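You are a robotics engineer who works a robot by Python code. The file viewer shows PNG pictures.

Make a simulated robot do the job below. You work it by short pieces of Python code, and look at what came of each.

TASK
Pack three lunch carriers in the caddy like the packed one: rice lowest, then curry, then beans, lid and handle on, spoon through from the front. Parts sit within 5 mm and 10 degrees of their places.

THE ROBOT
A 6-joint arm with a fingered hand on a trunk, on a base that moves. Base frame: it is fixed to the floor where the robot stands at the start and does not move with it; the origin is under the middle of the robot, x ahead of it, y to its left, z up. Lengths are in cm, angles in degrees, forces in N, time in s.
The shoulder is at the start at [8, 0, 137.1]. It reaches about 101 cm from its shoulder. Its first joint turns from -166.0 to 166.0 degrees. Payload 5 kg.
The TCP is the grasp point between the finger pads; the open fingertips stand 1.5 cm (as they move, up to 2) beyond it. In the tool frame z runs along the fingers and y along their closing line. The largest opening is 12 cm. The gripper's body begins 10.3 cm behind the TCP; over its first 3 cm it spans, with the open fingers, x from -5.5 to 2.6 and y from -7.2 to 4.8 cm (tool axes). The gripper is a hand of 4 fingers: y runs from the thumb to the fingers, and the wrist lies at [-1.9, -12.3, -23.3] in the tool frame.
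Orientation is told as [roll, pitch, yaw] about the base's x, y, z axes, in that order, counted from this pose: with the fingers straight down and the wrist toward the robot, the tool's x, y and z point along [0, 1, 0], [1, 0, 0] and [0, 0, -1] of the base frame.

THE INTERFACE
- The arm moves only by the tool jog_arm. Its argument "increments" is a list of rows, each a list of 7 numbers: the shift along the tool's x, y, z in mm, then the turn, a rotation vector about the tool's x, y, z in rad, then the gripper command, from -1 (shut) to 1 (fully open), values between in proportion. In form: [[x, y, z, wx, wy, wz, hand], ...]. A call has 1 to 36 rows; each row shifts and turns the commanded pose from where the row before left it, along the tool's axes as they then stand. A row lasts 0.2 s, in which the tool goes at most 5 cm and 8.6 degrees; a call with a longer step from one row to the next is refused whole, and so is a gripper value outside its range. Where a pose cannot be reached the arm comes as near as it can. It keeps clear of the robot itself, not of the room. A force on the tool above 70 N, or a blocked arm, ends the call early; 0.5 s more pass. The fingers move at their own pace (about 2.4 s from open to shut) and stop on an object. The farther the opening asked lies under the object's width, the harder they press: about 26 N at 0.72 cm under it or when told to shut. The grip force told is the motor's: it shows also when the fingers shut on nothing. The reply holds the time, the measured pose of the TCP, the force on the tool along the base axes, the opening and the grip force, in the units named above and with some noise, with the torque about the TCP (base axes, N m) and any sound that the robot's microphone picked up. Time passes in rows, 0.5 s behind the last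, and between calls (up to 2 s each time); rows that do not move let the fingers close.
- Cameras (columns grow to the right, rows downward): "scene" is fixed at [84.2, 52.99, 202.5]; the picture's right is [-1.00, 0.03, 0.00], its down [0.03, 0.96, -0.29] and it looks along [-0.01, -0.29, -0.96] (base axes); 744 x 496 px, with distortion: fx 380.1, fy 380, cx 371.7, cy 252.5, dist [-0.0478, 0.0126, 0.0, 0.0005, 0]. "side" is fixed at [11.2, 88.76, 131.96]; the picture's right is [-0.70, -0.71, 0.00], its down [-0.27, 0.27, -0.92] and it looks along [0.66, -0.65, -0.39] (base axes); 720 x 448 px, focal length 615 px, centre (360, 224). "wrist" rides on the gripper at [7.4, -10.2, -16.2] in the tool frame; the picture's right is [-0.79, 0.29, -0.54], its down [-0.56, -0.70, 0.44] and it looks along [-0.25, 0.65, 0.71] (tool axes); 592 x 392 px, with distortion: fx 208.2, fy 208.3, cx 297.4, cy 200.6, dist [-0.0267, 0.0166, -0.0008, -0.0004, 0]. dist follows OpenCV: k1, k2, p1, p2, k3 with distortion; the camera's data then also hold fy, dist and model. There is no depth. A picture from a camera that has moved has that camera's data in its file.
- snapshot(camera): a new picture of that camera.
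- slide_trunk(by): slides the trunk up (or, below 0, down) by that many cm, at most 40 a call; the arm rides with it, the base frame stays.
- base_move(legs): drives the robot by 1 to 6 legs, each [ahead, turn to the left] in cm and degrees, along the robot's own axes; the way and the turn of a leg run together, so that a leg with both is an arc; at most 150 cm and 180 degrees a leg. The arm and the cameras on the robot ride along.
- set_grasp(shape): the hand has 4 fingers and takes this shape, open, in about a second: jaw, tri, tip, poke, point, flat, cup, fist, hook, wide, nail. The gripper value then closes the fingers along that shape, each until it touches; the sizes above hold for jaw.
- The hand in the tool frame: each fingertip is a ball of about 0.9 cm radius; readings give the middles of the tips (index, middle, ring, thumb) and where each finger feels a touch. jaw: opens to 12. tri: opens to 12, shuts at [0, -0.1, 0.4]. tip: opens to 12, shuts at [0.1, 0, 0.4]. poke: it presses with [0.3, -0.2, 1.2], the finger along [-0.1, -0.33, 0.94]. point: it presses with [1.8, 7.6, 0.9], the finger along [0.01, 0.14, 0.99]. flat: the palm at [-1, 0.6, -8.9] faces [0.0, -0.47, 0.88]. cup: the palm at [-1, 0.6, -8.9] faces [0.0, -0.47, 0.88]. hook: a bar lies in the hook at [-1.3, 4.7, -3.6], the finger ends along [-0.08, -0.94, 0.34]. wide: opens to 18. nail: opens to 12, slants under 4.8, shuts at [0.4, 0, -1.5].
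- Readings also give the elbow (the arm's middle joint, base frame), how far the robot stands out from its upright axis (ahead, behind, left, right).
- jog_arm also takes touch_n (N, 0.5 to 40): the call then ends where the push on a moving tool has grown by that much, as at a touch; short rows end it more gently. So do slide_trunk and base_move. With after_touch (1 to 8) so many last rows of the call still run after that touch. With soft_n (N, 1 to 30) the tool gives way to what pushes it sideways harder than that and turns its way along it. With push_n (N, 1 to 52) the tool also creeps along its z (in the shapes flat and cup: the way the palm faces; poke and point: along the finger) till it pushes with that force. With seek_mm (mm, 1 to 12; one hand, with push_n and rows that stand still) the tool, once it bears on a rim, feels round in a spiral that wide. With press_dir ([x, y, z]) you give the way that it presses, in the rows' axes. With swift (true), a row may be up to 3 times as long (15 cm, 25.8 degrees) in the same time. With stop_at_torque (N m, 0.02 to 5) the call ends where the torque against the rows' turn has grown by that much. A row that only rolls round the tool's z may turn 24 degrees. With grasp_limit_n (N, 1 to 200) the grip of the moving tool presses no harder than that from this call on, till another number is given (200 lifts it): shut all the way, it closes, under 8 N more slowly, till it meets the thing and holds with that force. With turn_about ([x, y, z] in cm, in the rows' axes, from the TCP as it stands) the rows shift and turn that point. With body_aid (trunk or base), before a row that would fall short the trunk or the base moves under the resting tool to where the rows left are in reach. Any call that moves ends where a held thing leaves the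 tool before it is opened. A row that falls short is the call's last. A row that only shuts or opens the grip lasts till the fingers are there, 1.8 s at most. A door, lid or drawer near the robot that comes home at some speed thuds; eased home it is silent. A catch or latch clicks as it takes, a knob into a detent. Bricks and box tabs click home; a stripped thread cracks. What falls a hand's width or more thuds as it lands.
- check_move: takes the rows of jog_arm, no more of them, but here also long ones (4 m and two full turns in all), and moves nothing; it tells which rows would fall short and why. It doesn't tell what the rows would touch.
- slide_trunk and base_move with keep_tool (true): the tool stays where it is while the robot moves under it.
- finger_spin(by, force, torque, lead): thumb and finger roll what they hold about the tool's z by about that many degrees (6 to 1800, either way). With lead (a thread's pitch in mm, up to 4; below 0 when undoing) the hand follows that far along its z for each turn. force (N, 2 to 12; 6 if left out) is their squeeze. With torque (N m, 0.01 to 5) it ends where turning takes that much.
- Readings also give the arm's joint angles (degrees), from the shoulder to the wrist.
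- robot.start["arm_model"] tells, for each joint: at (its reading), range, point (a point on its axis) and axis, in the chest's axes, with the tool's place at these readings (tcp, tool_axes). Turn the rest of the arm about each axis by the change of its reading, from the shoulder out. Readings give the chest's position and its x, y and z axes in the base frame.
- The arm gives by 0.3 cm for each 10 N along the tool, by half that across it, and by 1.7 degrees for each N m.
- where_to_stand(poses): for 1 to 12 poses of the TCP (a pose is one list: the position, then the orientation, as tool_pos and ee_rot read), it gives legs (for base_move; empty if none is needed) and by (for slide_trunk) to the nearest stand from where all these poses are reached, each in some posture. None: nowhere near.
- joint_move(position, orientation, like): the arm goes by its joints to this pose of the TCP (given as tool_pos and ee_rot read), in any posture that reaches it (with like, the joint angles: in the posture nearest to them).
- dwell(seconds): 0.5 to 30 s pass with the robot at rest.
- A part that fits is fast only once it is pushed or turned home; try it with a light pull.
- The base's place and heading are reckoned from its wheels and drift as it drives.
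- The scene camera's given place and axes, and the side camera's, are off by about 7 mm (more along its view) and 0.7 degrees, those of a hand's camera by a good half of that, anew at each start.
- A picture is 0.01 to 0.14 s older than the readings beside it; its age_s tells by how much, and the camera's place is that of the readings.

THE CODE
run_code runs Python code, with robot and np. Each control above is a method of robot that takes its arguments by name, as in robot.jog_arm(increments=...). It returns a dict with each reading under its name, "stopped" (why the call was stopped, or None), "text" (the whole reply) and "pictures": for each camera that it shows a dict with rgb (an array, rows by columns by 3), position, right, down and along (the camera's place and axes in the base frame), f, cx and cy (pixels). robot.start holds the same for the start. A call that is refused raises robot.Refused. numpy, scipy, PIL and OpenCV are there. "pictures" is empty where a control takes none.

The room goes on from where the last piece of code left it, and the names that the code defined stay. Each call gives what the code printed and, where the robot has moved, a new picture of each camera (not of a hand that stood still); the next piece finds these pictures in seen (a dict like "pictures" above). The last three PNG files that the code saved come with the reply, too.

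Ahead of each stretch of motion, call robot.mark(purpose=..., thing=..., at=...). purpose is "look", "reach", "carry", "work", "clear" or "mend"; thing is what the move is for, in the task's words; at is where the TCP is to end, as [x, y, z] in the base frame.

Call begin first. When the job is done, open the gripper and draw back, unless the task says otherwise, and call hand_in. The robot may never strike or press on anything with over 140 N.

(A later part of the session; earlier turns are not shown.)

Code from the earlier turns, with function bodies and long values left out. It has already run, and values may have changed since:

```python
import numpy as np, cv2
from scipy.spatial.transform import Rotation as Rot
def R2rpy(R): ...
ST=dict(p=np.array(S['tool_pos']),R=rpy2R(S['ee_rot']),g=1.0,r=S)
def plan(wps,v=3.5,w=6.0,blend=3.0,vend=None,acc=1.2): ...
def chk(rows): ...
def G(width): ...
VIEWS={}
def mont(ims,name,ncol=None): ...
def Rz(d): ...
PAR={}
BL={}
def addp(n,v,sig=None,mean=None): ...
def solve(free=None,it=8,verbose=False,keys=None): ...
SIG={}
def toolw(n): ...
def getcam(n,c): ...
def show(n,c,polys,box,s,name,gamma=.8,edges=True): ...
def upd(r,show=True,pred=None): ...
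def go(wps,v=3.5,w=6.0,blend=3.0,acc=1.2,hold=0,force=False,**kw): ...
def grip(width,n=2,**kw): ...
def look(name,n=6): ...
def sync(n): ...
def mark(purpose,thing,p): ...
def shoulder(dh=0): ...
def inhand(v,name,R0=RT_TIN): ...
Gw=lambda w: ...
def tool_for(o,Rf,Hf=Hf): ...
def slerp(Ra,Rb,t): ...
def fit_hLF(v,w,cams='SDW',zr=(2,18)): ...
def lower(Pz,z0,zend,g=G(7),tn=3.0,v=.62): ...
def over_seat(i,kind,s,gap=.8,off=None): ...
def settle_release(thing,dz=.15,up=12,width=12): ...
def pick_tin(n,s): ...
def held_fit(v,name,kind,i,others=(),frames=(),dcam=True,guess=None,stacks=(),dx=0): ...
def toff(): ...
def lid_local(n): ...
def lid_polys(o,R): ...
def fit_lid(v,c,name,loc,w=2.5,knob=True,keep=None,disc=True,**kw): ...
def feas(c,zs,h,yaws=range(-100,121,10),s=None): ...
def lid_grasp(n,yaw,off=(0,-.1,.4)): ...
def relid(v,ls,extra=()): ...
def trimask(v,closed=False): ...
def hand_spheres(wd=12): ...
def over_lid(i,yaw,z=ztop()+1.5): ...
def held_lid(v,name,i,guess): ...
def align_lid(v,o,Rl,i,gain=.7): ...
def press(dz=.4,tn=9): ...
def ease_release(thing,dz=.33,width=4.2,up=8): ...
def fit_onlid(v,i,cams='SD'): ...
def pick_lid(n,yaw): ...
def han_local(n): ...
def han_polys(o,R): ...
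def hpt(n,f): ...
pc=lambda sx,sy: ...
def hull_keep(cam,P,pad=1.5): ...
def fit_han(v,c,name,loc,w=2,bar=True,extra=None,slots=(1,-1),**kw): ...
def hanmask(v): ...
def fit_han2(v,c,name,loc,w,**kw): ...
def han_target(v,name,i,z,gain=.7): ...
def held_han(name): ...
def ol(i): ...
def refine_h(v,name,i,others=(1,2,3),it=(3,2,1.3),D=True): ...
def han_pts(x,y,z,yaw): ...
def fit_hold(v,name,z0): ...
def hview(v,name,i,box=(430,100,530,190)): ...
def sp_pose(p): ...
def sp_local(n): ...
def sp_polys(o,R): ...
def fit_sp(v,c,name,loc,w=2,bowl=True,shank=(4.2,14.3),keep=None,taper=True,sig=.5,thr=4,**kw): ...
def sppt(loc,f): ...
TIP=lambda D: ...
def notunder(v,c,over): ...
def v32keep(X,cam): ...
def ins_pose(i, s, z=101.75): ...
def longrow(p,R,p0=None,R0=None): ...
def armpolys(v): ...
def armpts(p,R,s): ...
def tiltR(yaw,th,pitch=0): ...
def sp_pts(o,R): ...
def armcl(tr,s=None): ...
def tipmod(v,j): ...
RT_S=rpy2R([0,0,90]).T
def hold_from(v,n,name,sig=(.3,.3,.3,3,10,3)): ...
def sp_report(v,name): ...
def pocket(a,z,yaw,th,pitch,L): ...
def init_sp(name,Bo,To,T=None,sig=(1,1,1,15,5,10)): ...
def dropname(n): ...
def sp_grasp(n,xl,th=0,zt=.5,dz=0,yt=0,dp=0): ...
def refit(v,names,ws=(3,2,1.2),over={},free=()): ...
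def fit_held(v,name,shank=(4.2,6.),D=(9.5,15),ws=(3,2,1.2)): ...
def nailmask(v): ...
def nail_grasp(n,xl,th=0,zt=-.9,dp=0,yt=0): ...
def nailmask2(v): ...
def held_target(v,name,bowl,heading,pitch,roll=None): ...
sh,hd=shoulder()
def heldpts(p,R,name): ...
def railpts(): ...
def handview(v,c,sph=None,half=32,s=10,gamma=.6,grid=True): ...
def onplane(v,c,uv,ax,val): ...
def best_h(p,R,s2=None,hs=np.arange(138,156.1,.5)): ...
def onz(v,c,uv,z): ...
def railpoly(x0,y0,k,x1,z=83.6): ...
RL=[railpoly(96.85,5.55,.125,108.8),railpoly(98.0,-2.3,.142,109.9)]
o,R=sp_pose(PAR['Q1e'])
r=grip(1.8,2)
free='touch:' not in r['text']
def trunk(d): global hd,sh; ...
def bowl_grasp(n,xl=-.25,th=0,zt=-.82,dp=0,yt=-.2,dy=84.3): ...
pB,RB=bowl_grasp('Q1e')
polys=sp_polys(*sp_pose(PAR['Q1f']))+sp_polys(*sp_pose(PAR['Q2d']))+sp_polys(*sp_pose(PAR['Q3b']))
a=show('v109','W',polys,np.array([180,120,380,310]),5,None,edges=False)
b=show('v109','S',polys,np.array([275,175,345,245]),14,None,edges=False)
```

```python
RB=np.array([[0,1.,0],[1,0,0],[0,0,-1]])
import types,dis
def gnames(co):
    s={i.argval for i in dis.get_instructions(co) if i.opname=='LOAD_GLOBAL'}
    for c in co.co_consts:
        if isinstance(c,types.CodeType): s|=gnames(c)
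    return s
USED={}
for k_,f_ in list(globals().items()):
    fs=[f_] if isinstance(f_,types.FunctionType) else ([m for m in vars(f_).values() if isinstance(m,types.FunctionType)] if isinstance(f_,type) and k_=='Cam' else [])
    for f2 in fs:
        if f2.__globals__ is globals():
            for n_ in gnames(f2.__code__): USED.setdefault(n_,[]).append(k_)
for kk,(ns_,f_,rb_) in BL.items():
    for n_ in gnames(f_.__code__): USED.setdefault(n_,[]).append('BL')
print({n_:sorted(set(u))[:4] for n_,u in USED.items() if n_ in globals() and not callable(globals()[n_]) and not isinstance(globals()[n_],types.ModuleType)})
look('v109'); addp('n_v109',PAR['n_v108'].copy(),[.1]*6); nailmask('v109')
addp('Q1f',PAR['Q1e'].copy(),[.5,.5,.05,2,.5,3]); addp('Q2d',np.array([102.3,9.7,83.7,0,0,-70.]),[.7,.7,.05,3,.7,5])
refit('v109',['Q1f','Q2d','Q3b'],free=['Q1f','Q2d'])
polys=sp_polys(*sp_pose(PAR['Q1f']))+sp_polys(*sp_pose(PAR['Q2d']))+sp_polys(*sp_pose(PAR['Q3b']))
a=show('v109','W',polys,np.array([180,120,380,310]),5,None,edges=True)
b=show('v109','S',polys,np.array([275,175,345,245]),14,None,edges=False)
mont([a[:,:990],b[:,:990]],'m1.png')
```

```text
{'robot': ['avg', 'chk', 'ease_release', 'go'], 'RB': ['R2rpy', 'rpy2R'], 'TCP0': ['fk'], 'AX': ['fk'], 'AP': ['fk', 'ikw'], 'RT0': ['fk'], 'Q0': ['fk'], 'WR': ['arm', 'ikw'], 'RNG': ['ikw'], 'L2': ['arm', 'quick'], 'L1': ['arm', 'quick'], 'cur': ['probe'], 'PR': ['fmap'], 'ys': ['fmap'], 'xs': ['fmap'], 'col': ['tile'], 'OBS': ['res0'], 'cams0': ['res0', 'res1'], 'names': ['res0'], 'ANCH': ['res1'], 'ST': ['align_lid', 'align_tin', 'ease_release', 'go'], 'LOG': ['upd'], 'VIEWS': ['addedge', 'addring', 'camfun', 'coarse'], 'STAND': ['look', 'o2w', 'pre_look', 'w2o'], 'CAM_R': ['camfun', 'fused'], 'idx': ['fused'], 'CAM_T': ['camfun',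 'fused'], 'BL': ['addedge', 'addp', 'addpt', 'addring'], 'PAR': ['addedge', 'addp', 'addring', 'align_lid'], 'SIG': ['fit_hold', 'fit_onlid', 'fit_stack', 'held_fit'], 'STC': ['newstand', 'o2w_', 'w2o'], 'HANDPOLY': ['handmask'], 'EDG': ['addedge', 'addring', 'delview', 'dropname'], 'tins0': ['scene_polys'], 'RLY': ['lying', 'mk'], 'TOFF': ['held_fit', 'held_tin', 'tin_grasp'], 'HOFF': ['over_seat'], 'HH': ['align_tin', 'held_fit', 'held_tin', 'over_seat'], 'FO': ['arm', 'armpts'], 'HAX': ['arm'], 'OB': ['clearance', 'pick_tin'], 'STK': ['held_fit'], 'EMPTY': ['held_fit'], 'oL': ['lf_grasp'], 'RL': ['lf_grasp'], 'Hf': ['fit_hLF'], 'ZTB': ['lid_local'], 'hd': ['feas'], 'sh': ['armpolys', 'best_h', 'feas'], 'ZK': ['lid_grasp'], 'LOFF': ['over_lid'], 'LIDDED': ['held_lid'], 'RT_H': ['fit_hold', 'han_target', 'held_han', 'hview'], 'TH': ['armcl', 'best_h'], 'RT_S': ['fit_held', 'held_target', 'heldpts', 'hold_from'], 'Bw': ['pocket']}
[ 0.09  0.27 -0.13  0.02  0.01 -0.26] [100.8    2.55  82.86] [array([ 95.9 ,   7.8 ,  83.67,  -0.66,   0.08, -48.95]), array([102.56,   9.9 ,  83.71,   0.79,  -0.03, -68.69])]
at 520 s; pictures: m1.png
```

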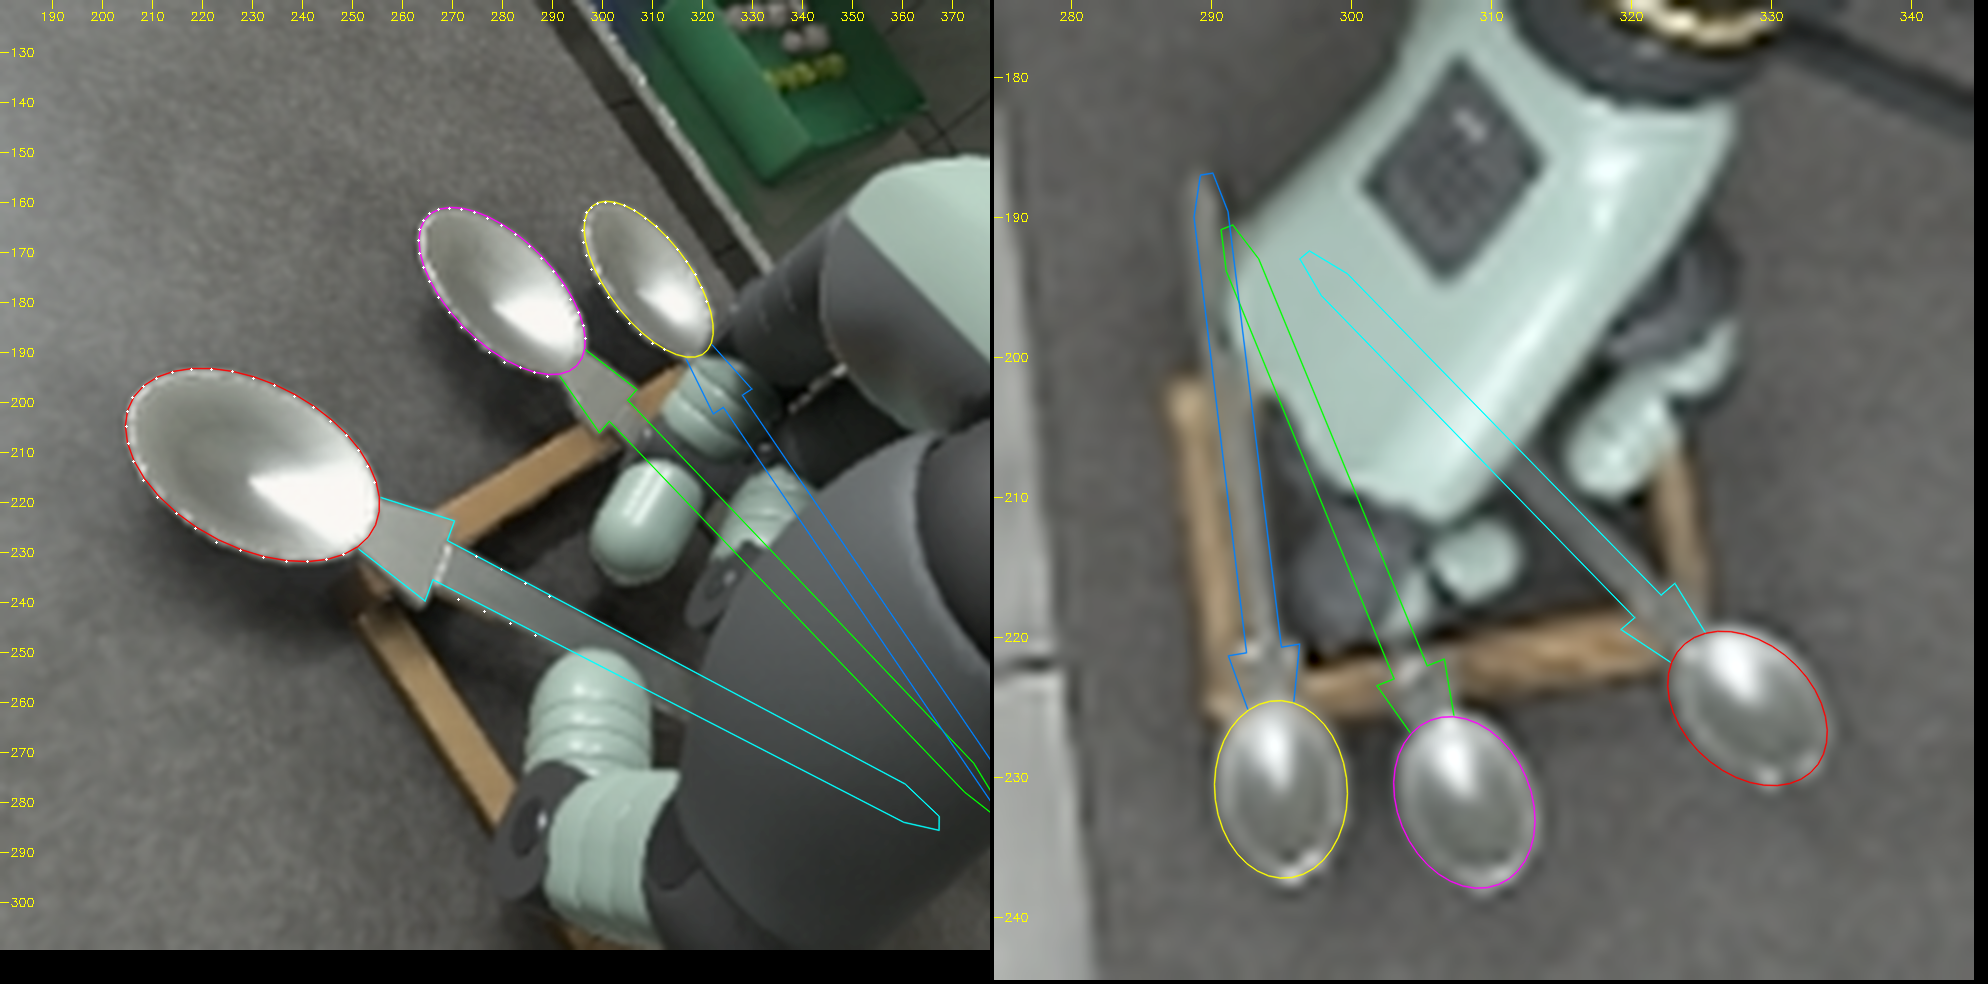

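```python
sync('v109')
PAR['Q1f'][3:5]=0
pB,R_B=bowl_grasp('Q1f',th=-2); print(pB,R2rpy(R_B),best_h(pB,R_B))
armcl([(ST['p']+[0,0,3.4],ST['R']),(pB+[0,0,1.2],R_B),(pB,R_B)],np.r_[sh[:2],154.])
mark('reach','spoon 1',pB)
r=trunk(3.4)
wps=[(pB+[.6,-.7,2.2],R_B,G(3.6)),(pB+[0,0,.9],R_B,G(3.6))]
rows,tr=plan(wps,2.,4.,1.0,acc=.8); print(len(rows),chk(rows)); armcl(tr)
r=go(wps,2.,4.,1.0,acc=.8,hold=1)
print(r['fingertips'])
look('v110'); addp('n_v110',PAR['n_v109'].copy(),[.1]*6)
polys=sp_polys(*sp_pose(PAR['Q1f']))+sp_polys(*sp_pose(PAR['Q2d']))+sp_polys(*sp_pose(PAR['Q3b']))
a=show('v110','W',polys,np.array([220,150,380,320]),6,None,edges=False)
b=show('v110','D',[],np.array([300,170,390,240]),11,None,edges=False)
mont([a[:,:990],b[:,:990]],'m1.png')
```

```text
[96.12  7.84 82.86] [ 0.   -2.   35.35] (3.1, 154.5, 74.3)
   arm over handles 2.7 (row 2) d 73.2..74.4 j6 36
t 520.8 stop None p [100.63   2.26  86.32] rpy [-0.09  0.75 36.24] F [0.2, 0.2, 0.2] M [0.0, 0.02, 0.0] w 2.07 gf 0.1 q [56.5, 39.2, 0.0, 31.5, 19.1, -37.6, -31.7] h 153.77
7 every row is in reach
   arm over handles 2.8 (row 6) d 72.8..73.9 j6 38
t 522.5 stop None p [96.11  7.86 83.73] rpy [-0.07 -2.04 35.48] F [0.4, -0.3, -1.0] M [0.01, 0.0, 0.03] w 3.48 gf 0.2 q [49.9, 32.7, 0.0, 37.6, 14.7, -32.8, -22.4] h 153.77
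[[0.32, 2.81, -1.47], [-1.11, -0.52, -5.57], [-3.31, -0.79, -6.64], [0.19, -2.85, -1.72]]
at 523 s; pictures: scene, wrist, side, m1.png
```

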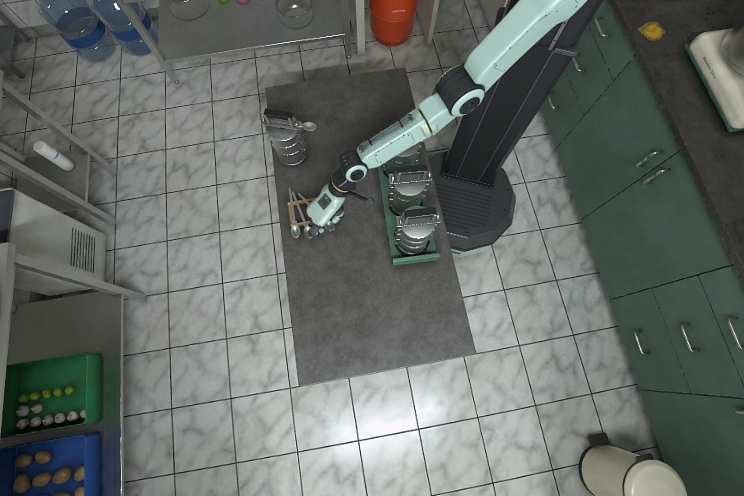

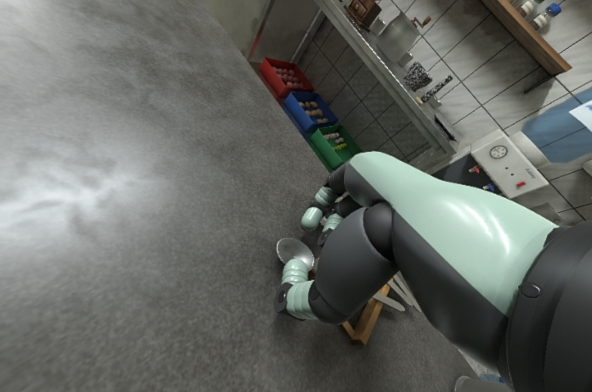

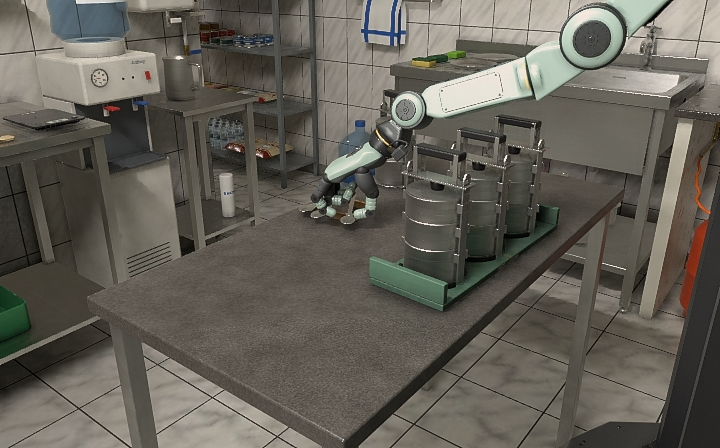

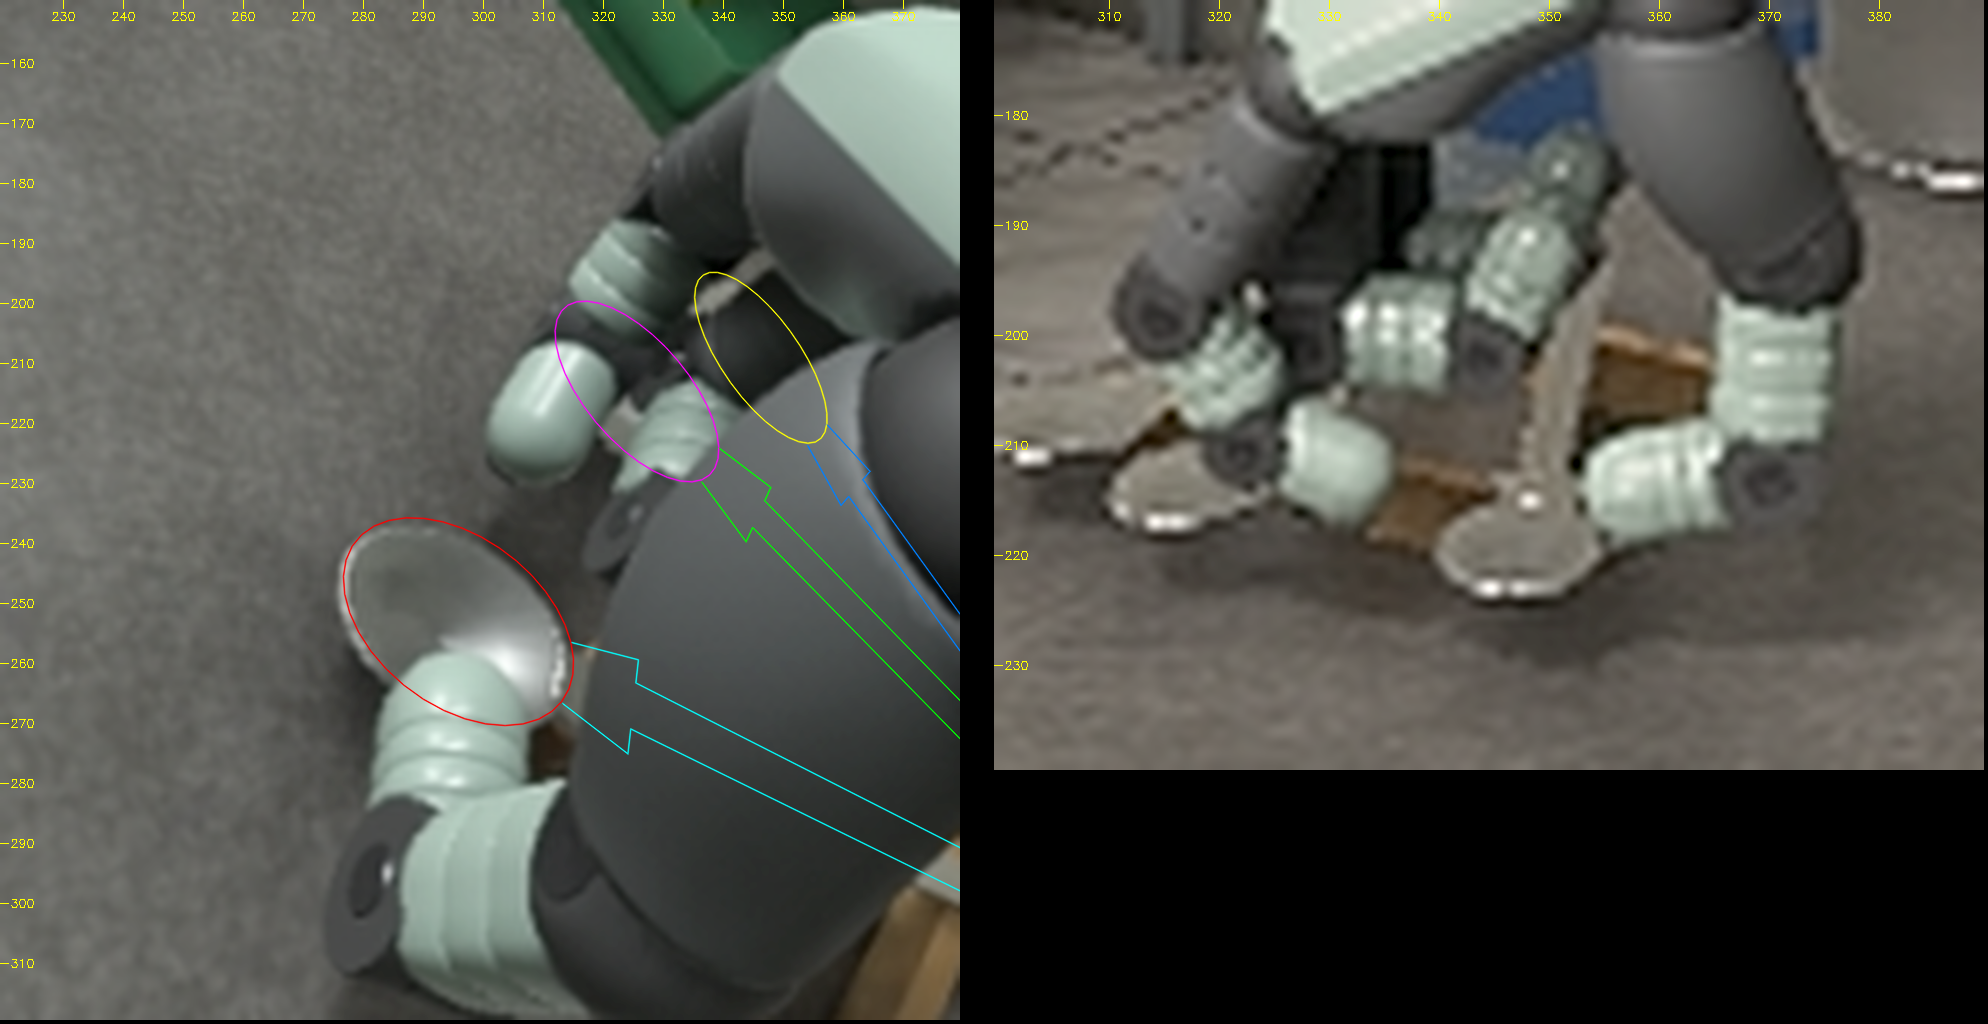

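```python
a=show('v110','W',polys,np.array([320,250,450,360]),8,None,edges=False)
b=show('v110','W',[],np.array([320,250,450,360]),7,None,edges=False,gamma=.6)
mont([a[:,:990],b[:,:990]],'m1.png')
```

```text
at 523 s; pictures: m1.png
```

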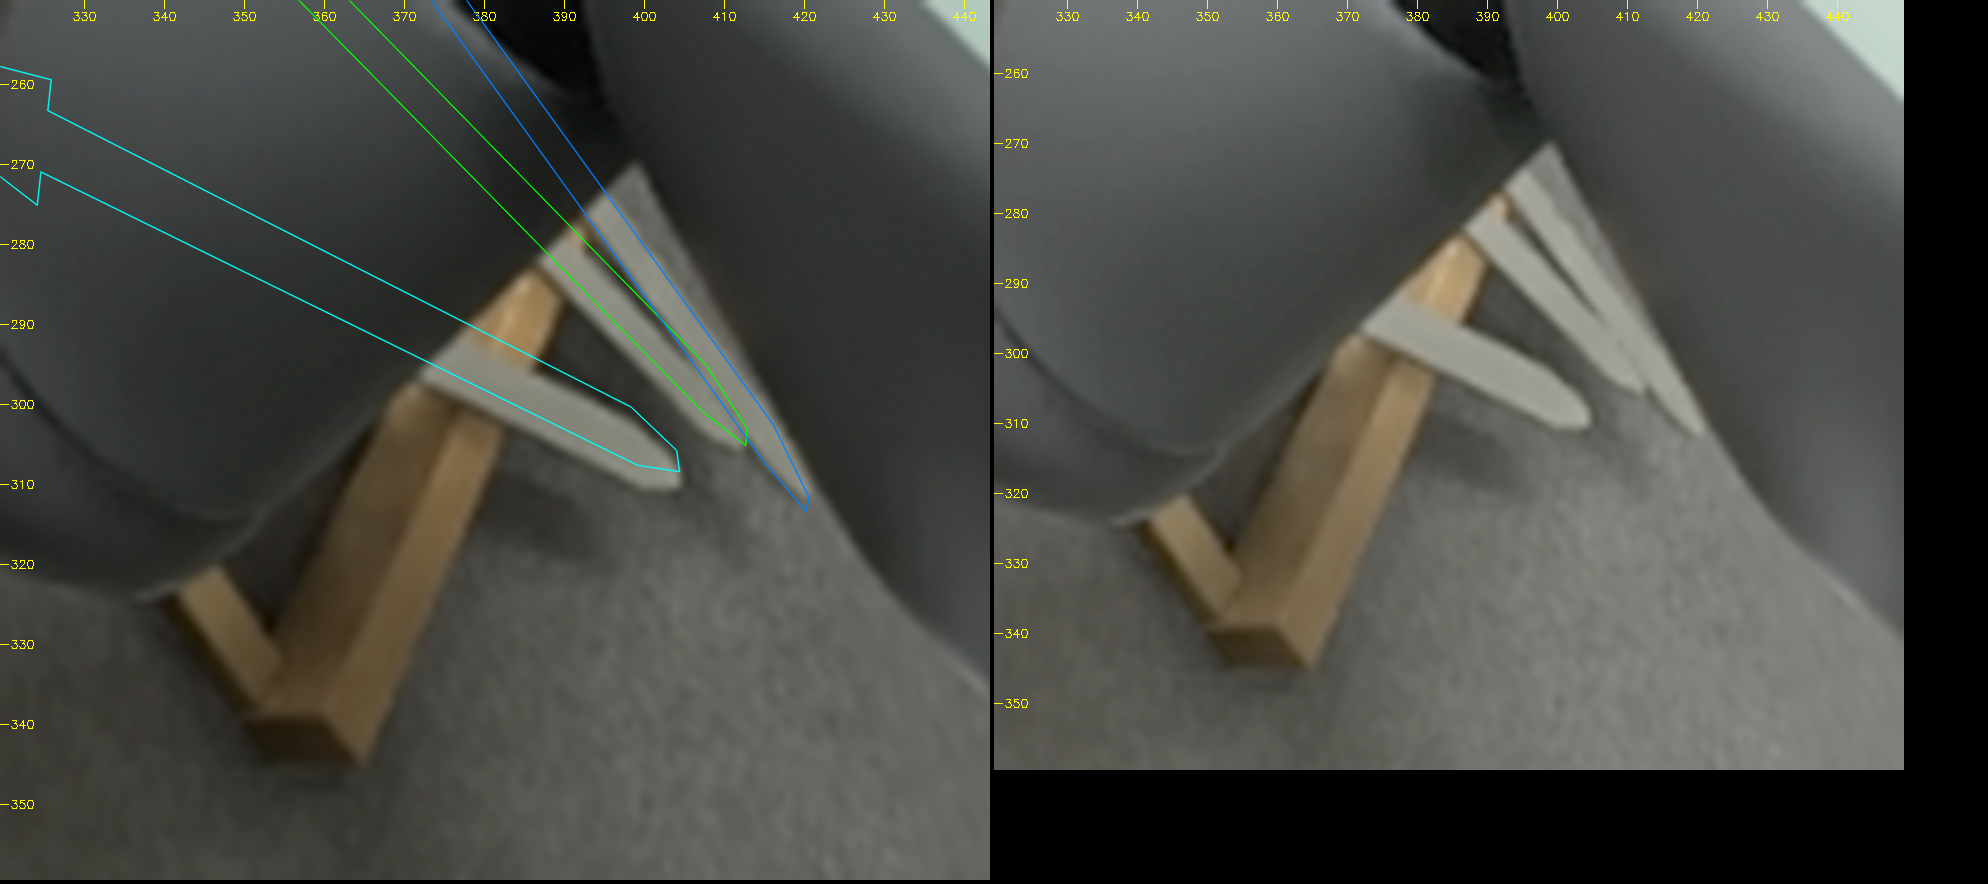

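```python
def nailmask3(v,thumb=((277,280),(283,262),(292,256),(304,258),(310,272),(314,272)),index=((298,222),(302,232),(316,233))):
    m=np.zeros((392,592),np.uint8)
    P=[(303,205),(322,180),(348,148),(592,148),(592,392),(470,362),(432,328),(399,274),(374,298),(352,318),(338,327),(318,328),(272,312)]+list(thumb)+[(316,246)]+list(index)[::-1]
    cv2.fillPoly(m,[np.array(P,np.int32)],1); VIEWS[v]['mask']=m
nailmask3('v110')
for w in (3,2,1.2):
    fit_sp('v110','W','Q1f',sp_local('Q1f'),w,shank=(11,14.8),sig=.4)
    solve(['n_v110','Q1f'],it=3)
print(PAR['n_v110'],PAR['Q1f'],SIG['Q1f'],toolw('v110')[0])
p_,R_=toolw('v110'); o_,Rs_=sp_pose(PAR['Q1f']); print('bowl in tool',R_.T@(o_-p_),Rot.from_matrix(R_.T@Rs_@RT_S.T).as_rotvec(degrees=True))
polys=sp_polys(*sp_pose(PAR['Q1f']))
a=show('v110','W',polys,np.array([260,210,420,330]),10,'m1.png',edges=True)
sync('v110'); P_=PAR['Q1f'].copy(); P_[3:5]=0; PAR['tmp']=P_; pB,R_B=bowl_grasp('tmp',th=-2); print(pB-ST['p'],R2rpy(R_B),R2rpy(ST['R']))
```

```text
[ 0.2   0.33 -0.09  0.01  0.01 -0.23] [ 95.9    7.81  83.67  -0.36  -0.21 -49.31] [0.02 0.02 0.04 0.76 0.29 0.2 ] [96.31  8.21 83.61]
bowl in tool [-0.1  -0.57 -0.08] [ 2.42 -0.02 -5.32]
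[-0.18 -0.37 -0.75] [ 0.   -2.   34.99] [-0.12 -2.07 35.37]
at 523 s; pictures: m1.png
```

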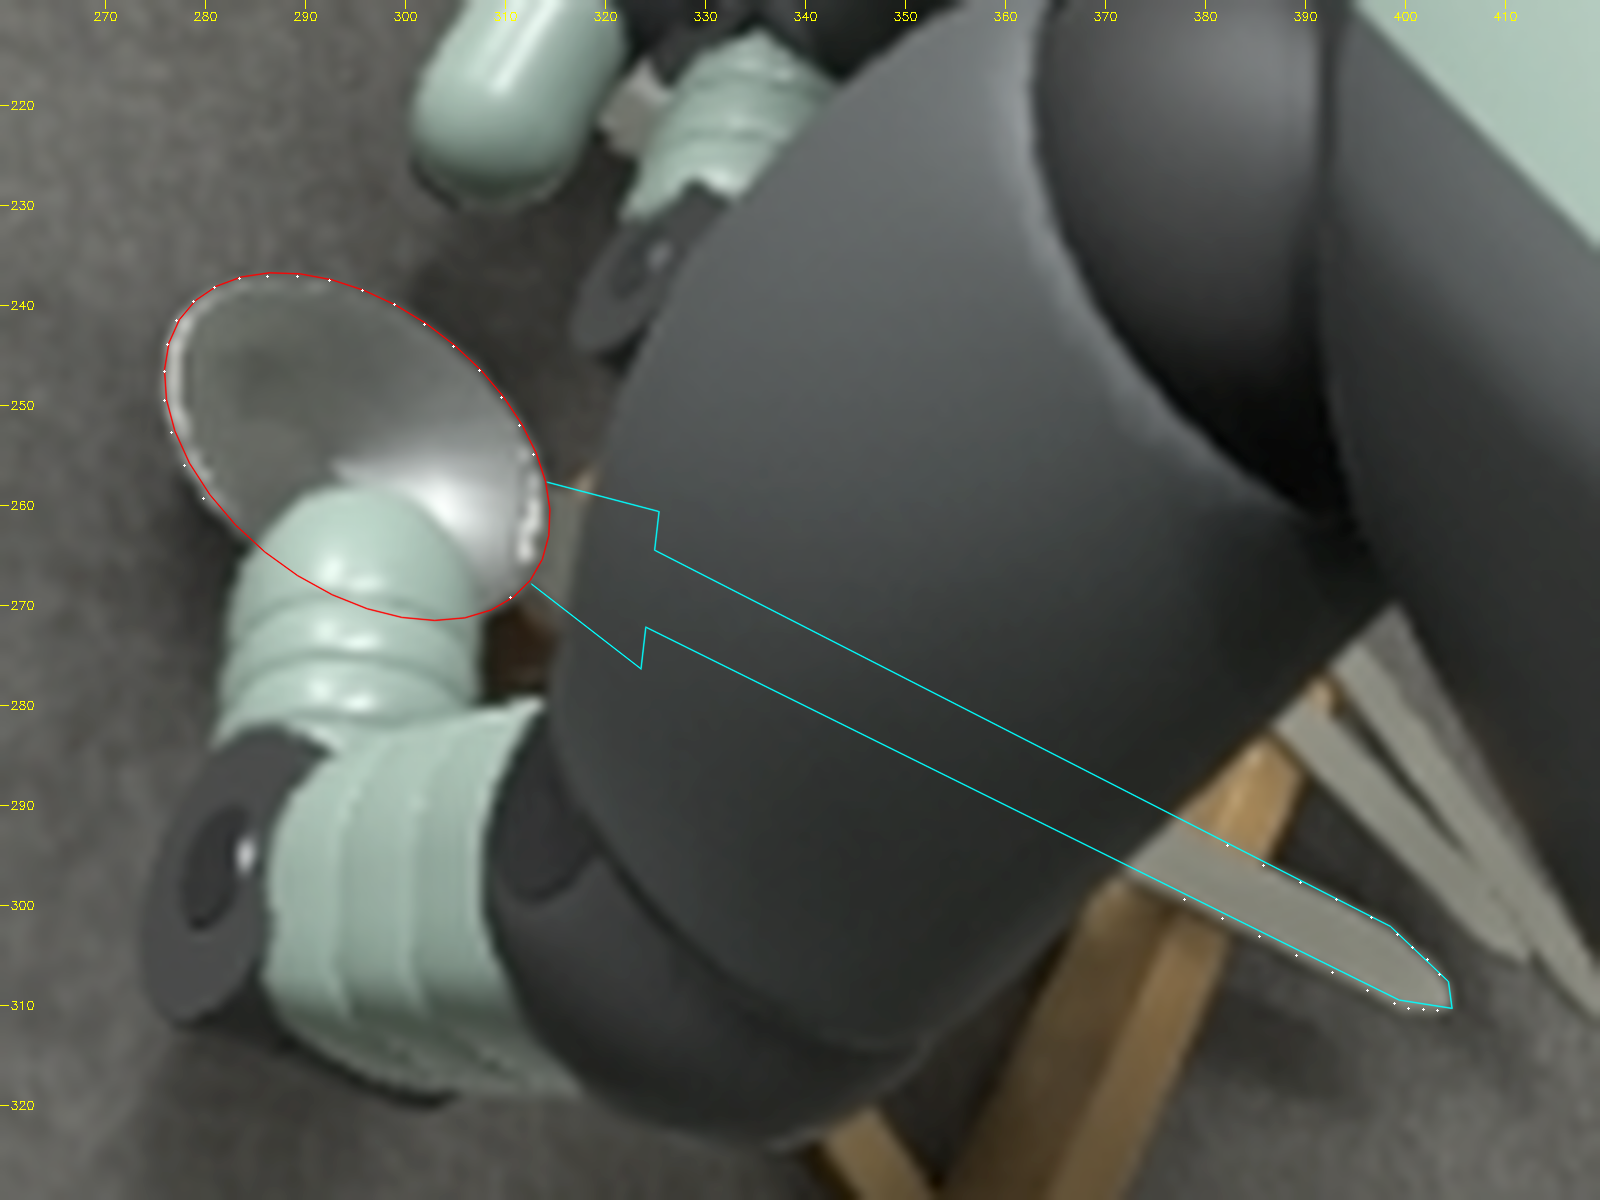

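```python
def tipcirc(v,c,rr=.9,which=(0,3)):
    p,R=toolw(v); cam=getcam(v,c); out=[]; t=np.radians(np.arange(0,361,15))
    for i in which:
        X=p+R@np.array(VIEWS[v]['r']['fingertips'][i]); d=(X-cam.C)/np.linalg.norm(X-cam.C); e1=np.cross(d,[0,0,1.]); e1/=np.linalg.norm(e1); e2=np.cross(d,e1)
        out.append(X+rr*(np.outer(np.cos(t),e1)+np.outer(np.sin(t),e2)))
    return out
polys=sp_polys(*sp_pose(PAR['Q1f']))+tipcirc('v110','D')+sp_polys(*sp_pose(PAR['Q2d']))[:1]
a=show('v110','D',polys,np.array([305,195,380,235]),24,'m1.png',edges=False)
```

```text
at 523 s; pictures: m1.png
```

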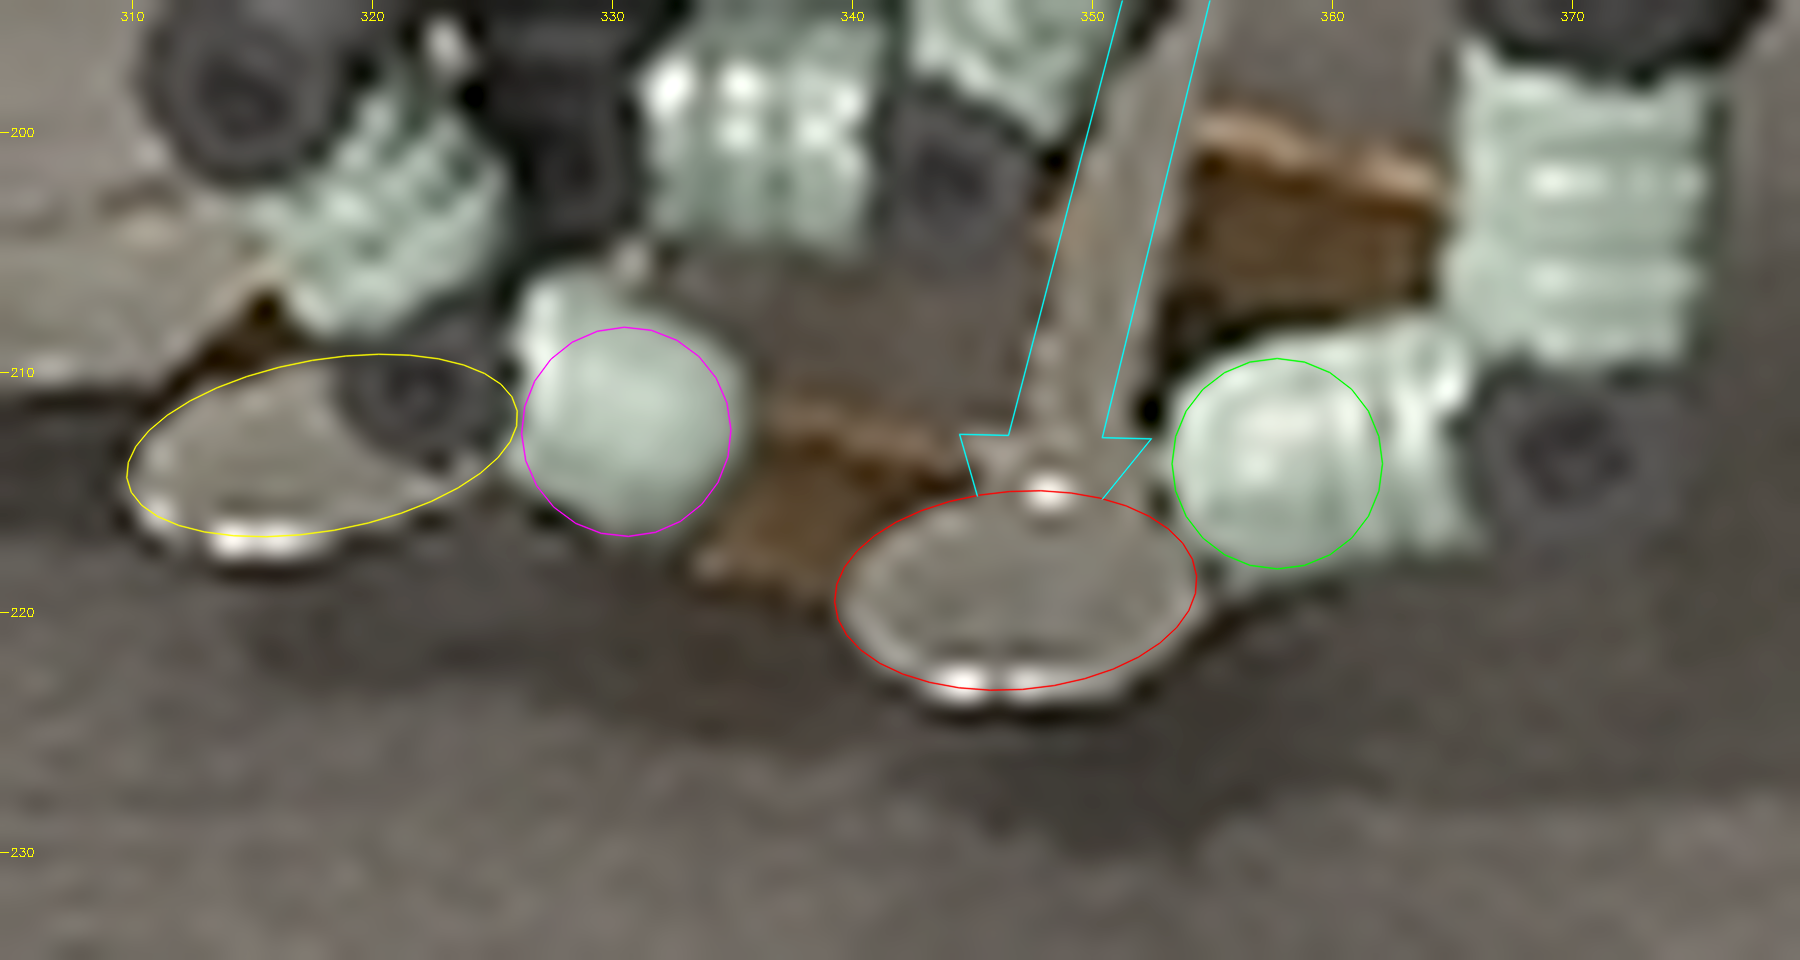

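```python
r=go([(pB,R_B,None)],.4,3.,acc=.4,touch_n=2.5)
if r['stopped'] is None:
    r=grip(0,2,grasp_limit_n=8)
look('v111'); addp('n_v111',PAR['n_v110'].copy(),[.1]*6)
polys=sp_polys(*sp_pose(PAR['Q1f']))
a=show('v111','W',polys,np.array([260,200,420,330]),6,None,edges=False)
b=show('v111','D',polys+tipcirc('v111','D'),np.array([305,180,380,235]),13,None,edges=False)
mont([a[:,:990],b[:,:990]],'m1.png')
```

```text
t 523.8 stop None p [95.89  7.6  82.89] rpy [-0.01 -2.03 35.08] F [0.2, 0.1, -0.1] M [0.0, -0.02, 0.0] w 3.48 gf 0.2 q [50.1, 32.8, 0.0, 36.0, 15.0, -31.3, -22.6] h 153.77
t 525.1 stop None p [95.9   7.6  82.89] rpy [-0.03 -2.03 35.08] F [0.5, -0.2, 0.0] M [0.04, 0.01, -0.01] w 2.02 gf 8.1 q [50.1, 32.8, 0.0, 36.0, 15.0, -31.3, -22.6] h 153.77
    mean force: [0.2, 0.13, -0.16] | touch: [[0.12, 1.26, -0.69], -, -, [0.15, -1.6, -0.72]]
   tips [[0.31, 1.82, -1.54], [-1.05, -0.47, -6.02], [-3.37, -0.79, -6.88], [0.25, -2.09, -1.6]]
at 525 s; pictures: scene, wrist, side, m1.png
```

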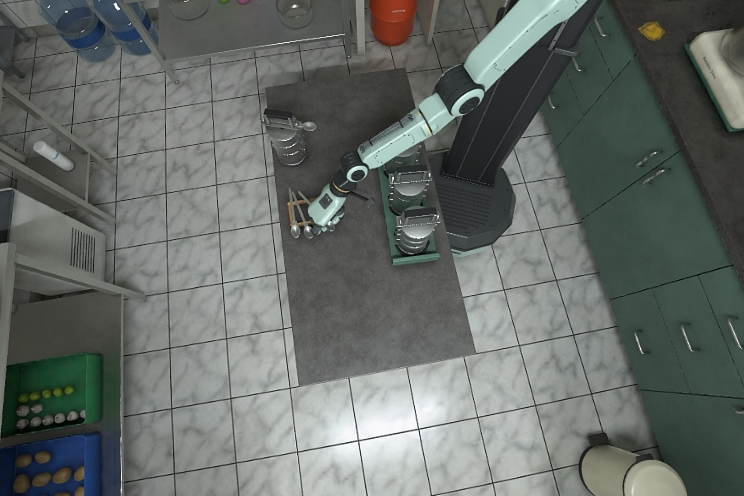

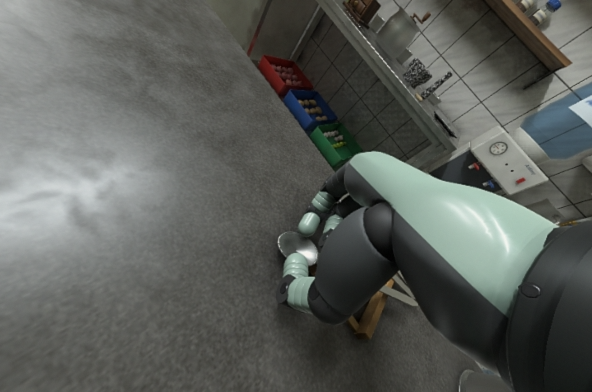

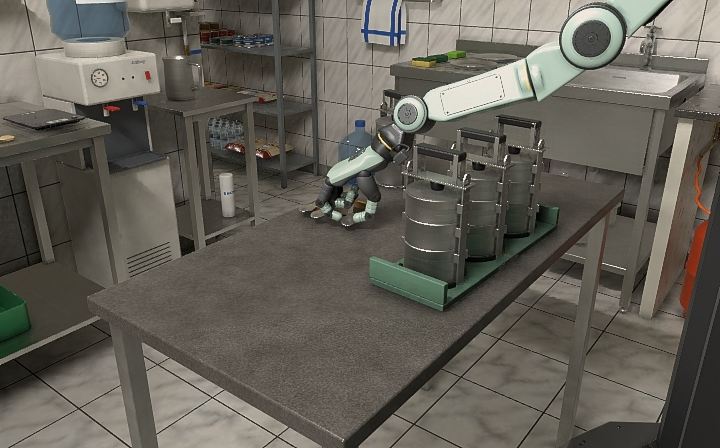

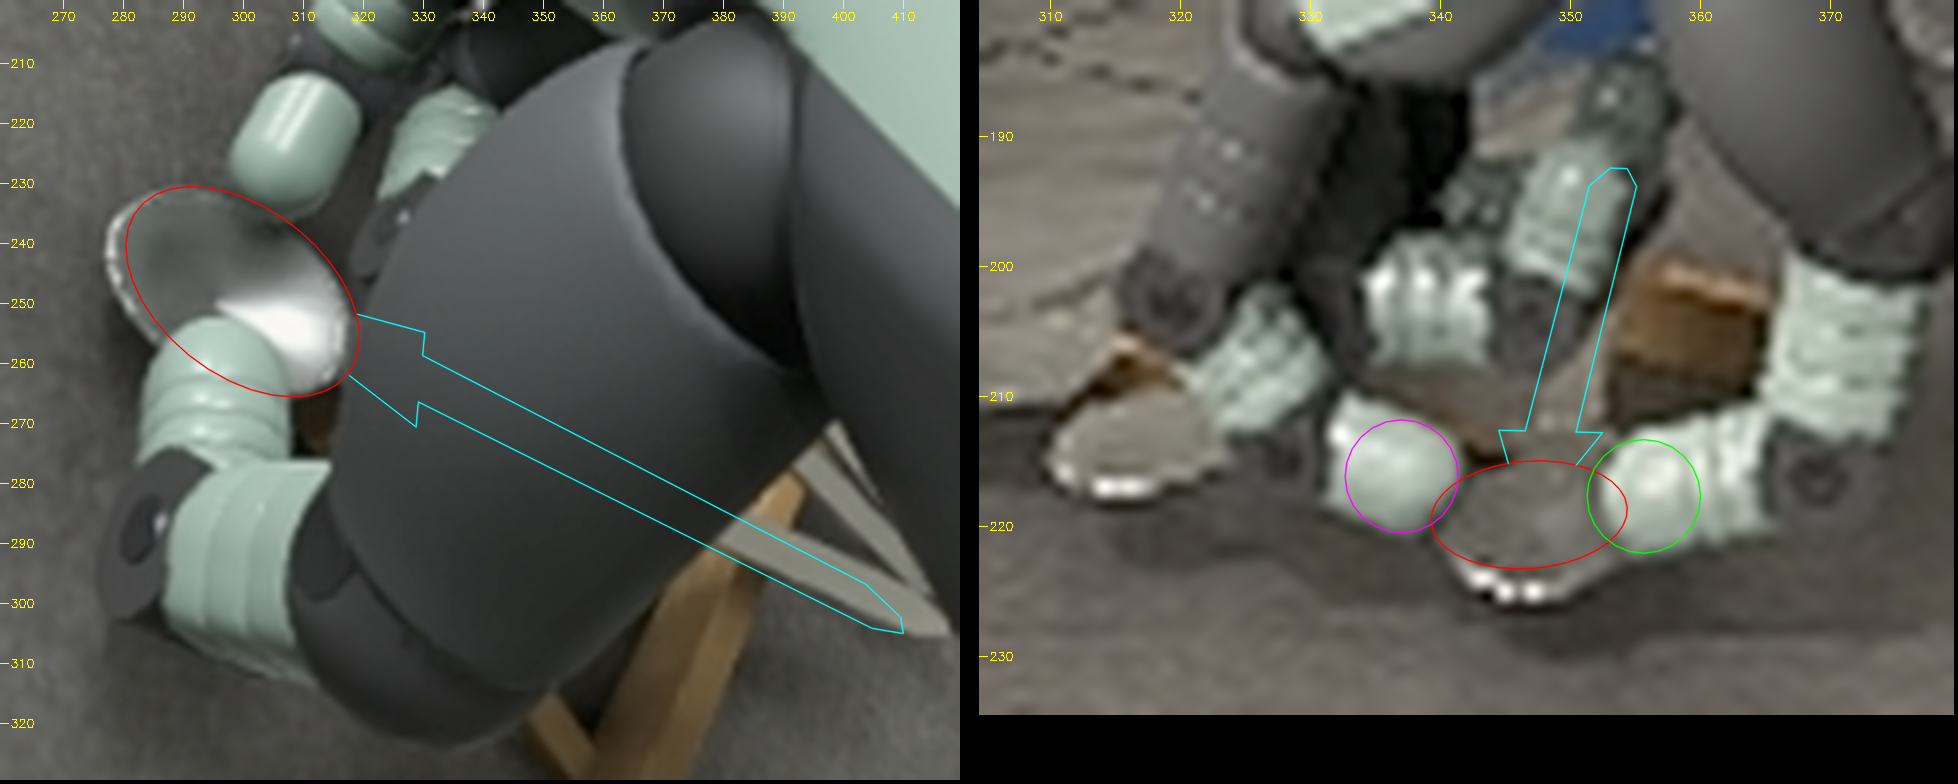

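```python
def bowlmask(v): nailmask3(v,thumb=((280,275),(283,256),(291,250),(302,250),(310,262),(310,272),(317,270)),index=((296,226),(299,234),(306,238),(318,238)))
def fit_bowlheld(v,name,ws=(4,2.5,1.2),D=None,S=None,shank=(10.5,14.8)):
    loc=inhand(v,name,RT_S); bowlmask(v)
    for w in ws:
        fit_sp(v,'W',name,loc,w,shank=shank,taper=True,sig=.4)
        if D: fit_sp(v,'D',name,loc,1.2,bowl=False,shank=D)
        if S: fit_sp(v,'S',name,loc,1.,bowl=False,shank=S)
        solve([name],it=3)
    return sp_report(v,name)
addp('tmp2',np.array([95.8,7.9,83.5,0,-3.5,-49.3])); hold_from('v111','tmp2','hB1',sig=(.4,.4,.4,5,8,5))
o,R=fit_bowlheld('v111','hB1')
a=show('v111','W',sp_polys(o,R),np.array([260,200,425,330]),6,None,edges=True)
sync('v111'); mark('carry','spoon 1',ins_pose(3,9.5,100.6)[0])
r=go([(ST['p']+[0,0,1.2],None,None)],.6,3.,acc=.5,hold=2)
look('v112'); addp('n_v112',PAR['n_v111'].copy(),[.1]*6)
addp('hB1b',PAR['hB1'].copy(),[.3,.3,.3,8,5,5])
o,R=sp_report('v112','hB1')
b=show('v112','W',sp_polys(o,R),np.array([260,200,425,330]),6,None,edges=False)
mont([a[:,:990],b[:,:990]],'m1.png')
show('v112','D',sp_polys(o,R),np.array([305,170,380,235]),13,'m2.png',edges=False);
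```

```text
hB1 [ 0.1  -0.14 -0.59 -0.49 -4.19 -5.2 ] [0.03 0.04 0.06 0.66 0.41 0.24] 
  bowl [95.91  7.92 83.38] tip [106.32  -4.52  84.64] heading -50.10 pitch(down) -4.42 roll 2.3
t 526.4 stop None p [95.98  7.53 84.23] rpy [-0.05 -2.03 35.08] F [0.2, 0.3, -0.8] M [-0.02, 0.01, 0.01] w 1.99 gf 8.2 q [50.1, 31.1, 0.0, 41.5, 13.6, -35.0, -21.0] h 153.77
    mean force: [-0.15, -0.05, -0.19] | touch: [[0.13, 1.2, -0.73], -, -, [0.21, -1.61, -0.64]]
hB1 [ 0.1  -0.14 -0.59 -0.49 -4.19 -5.2 ] [0.03 0.04 0.06 0.66 0.41 0.24] 
  bowl [95.99  7.84 84.72] tip [106.39  -4.6   85.97] heading -50.11 pitch(down) -4.42 roll 2.3
at 526 s; pictures: scene, wrist, side, m1.png, m2.png
```

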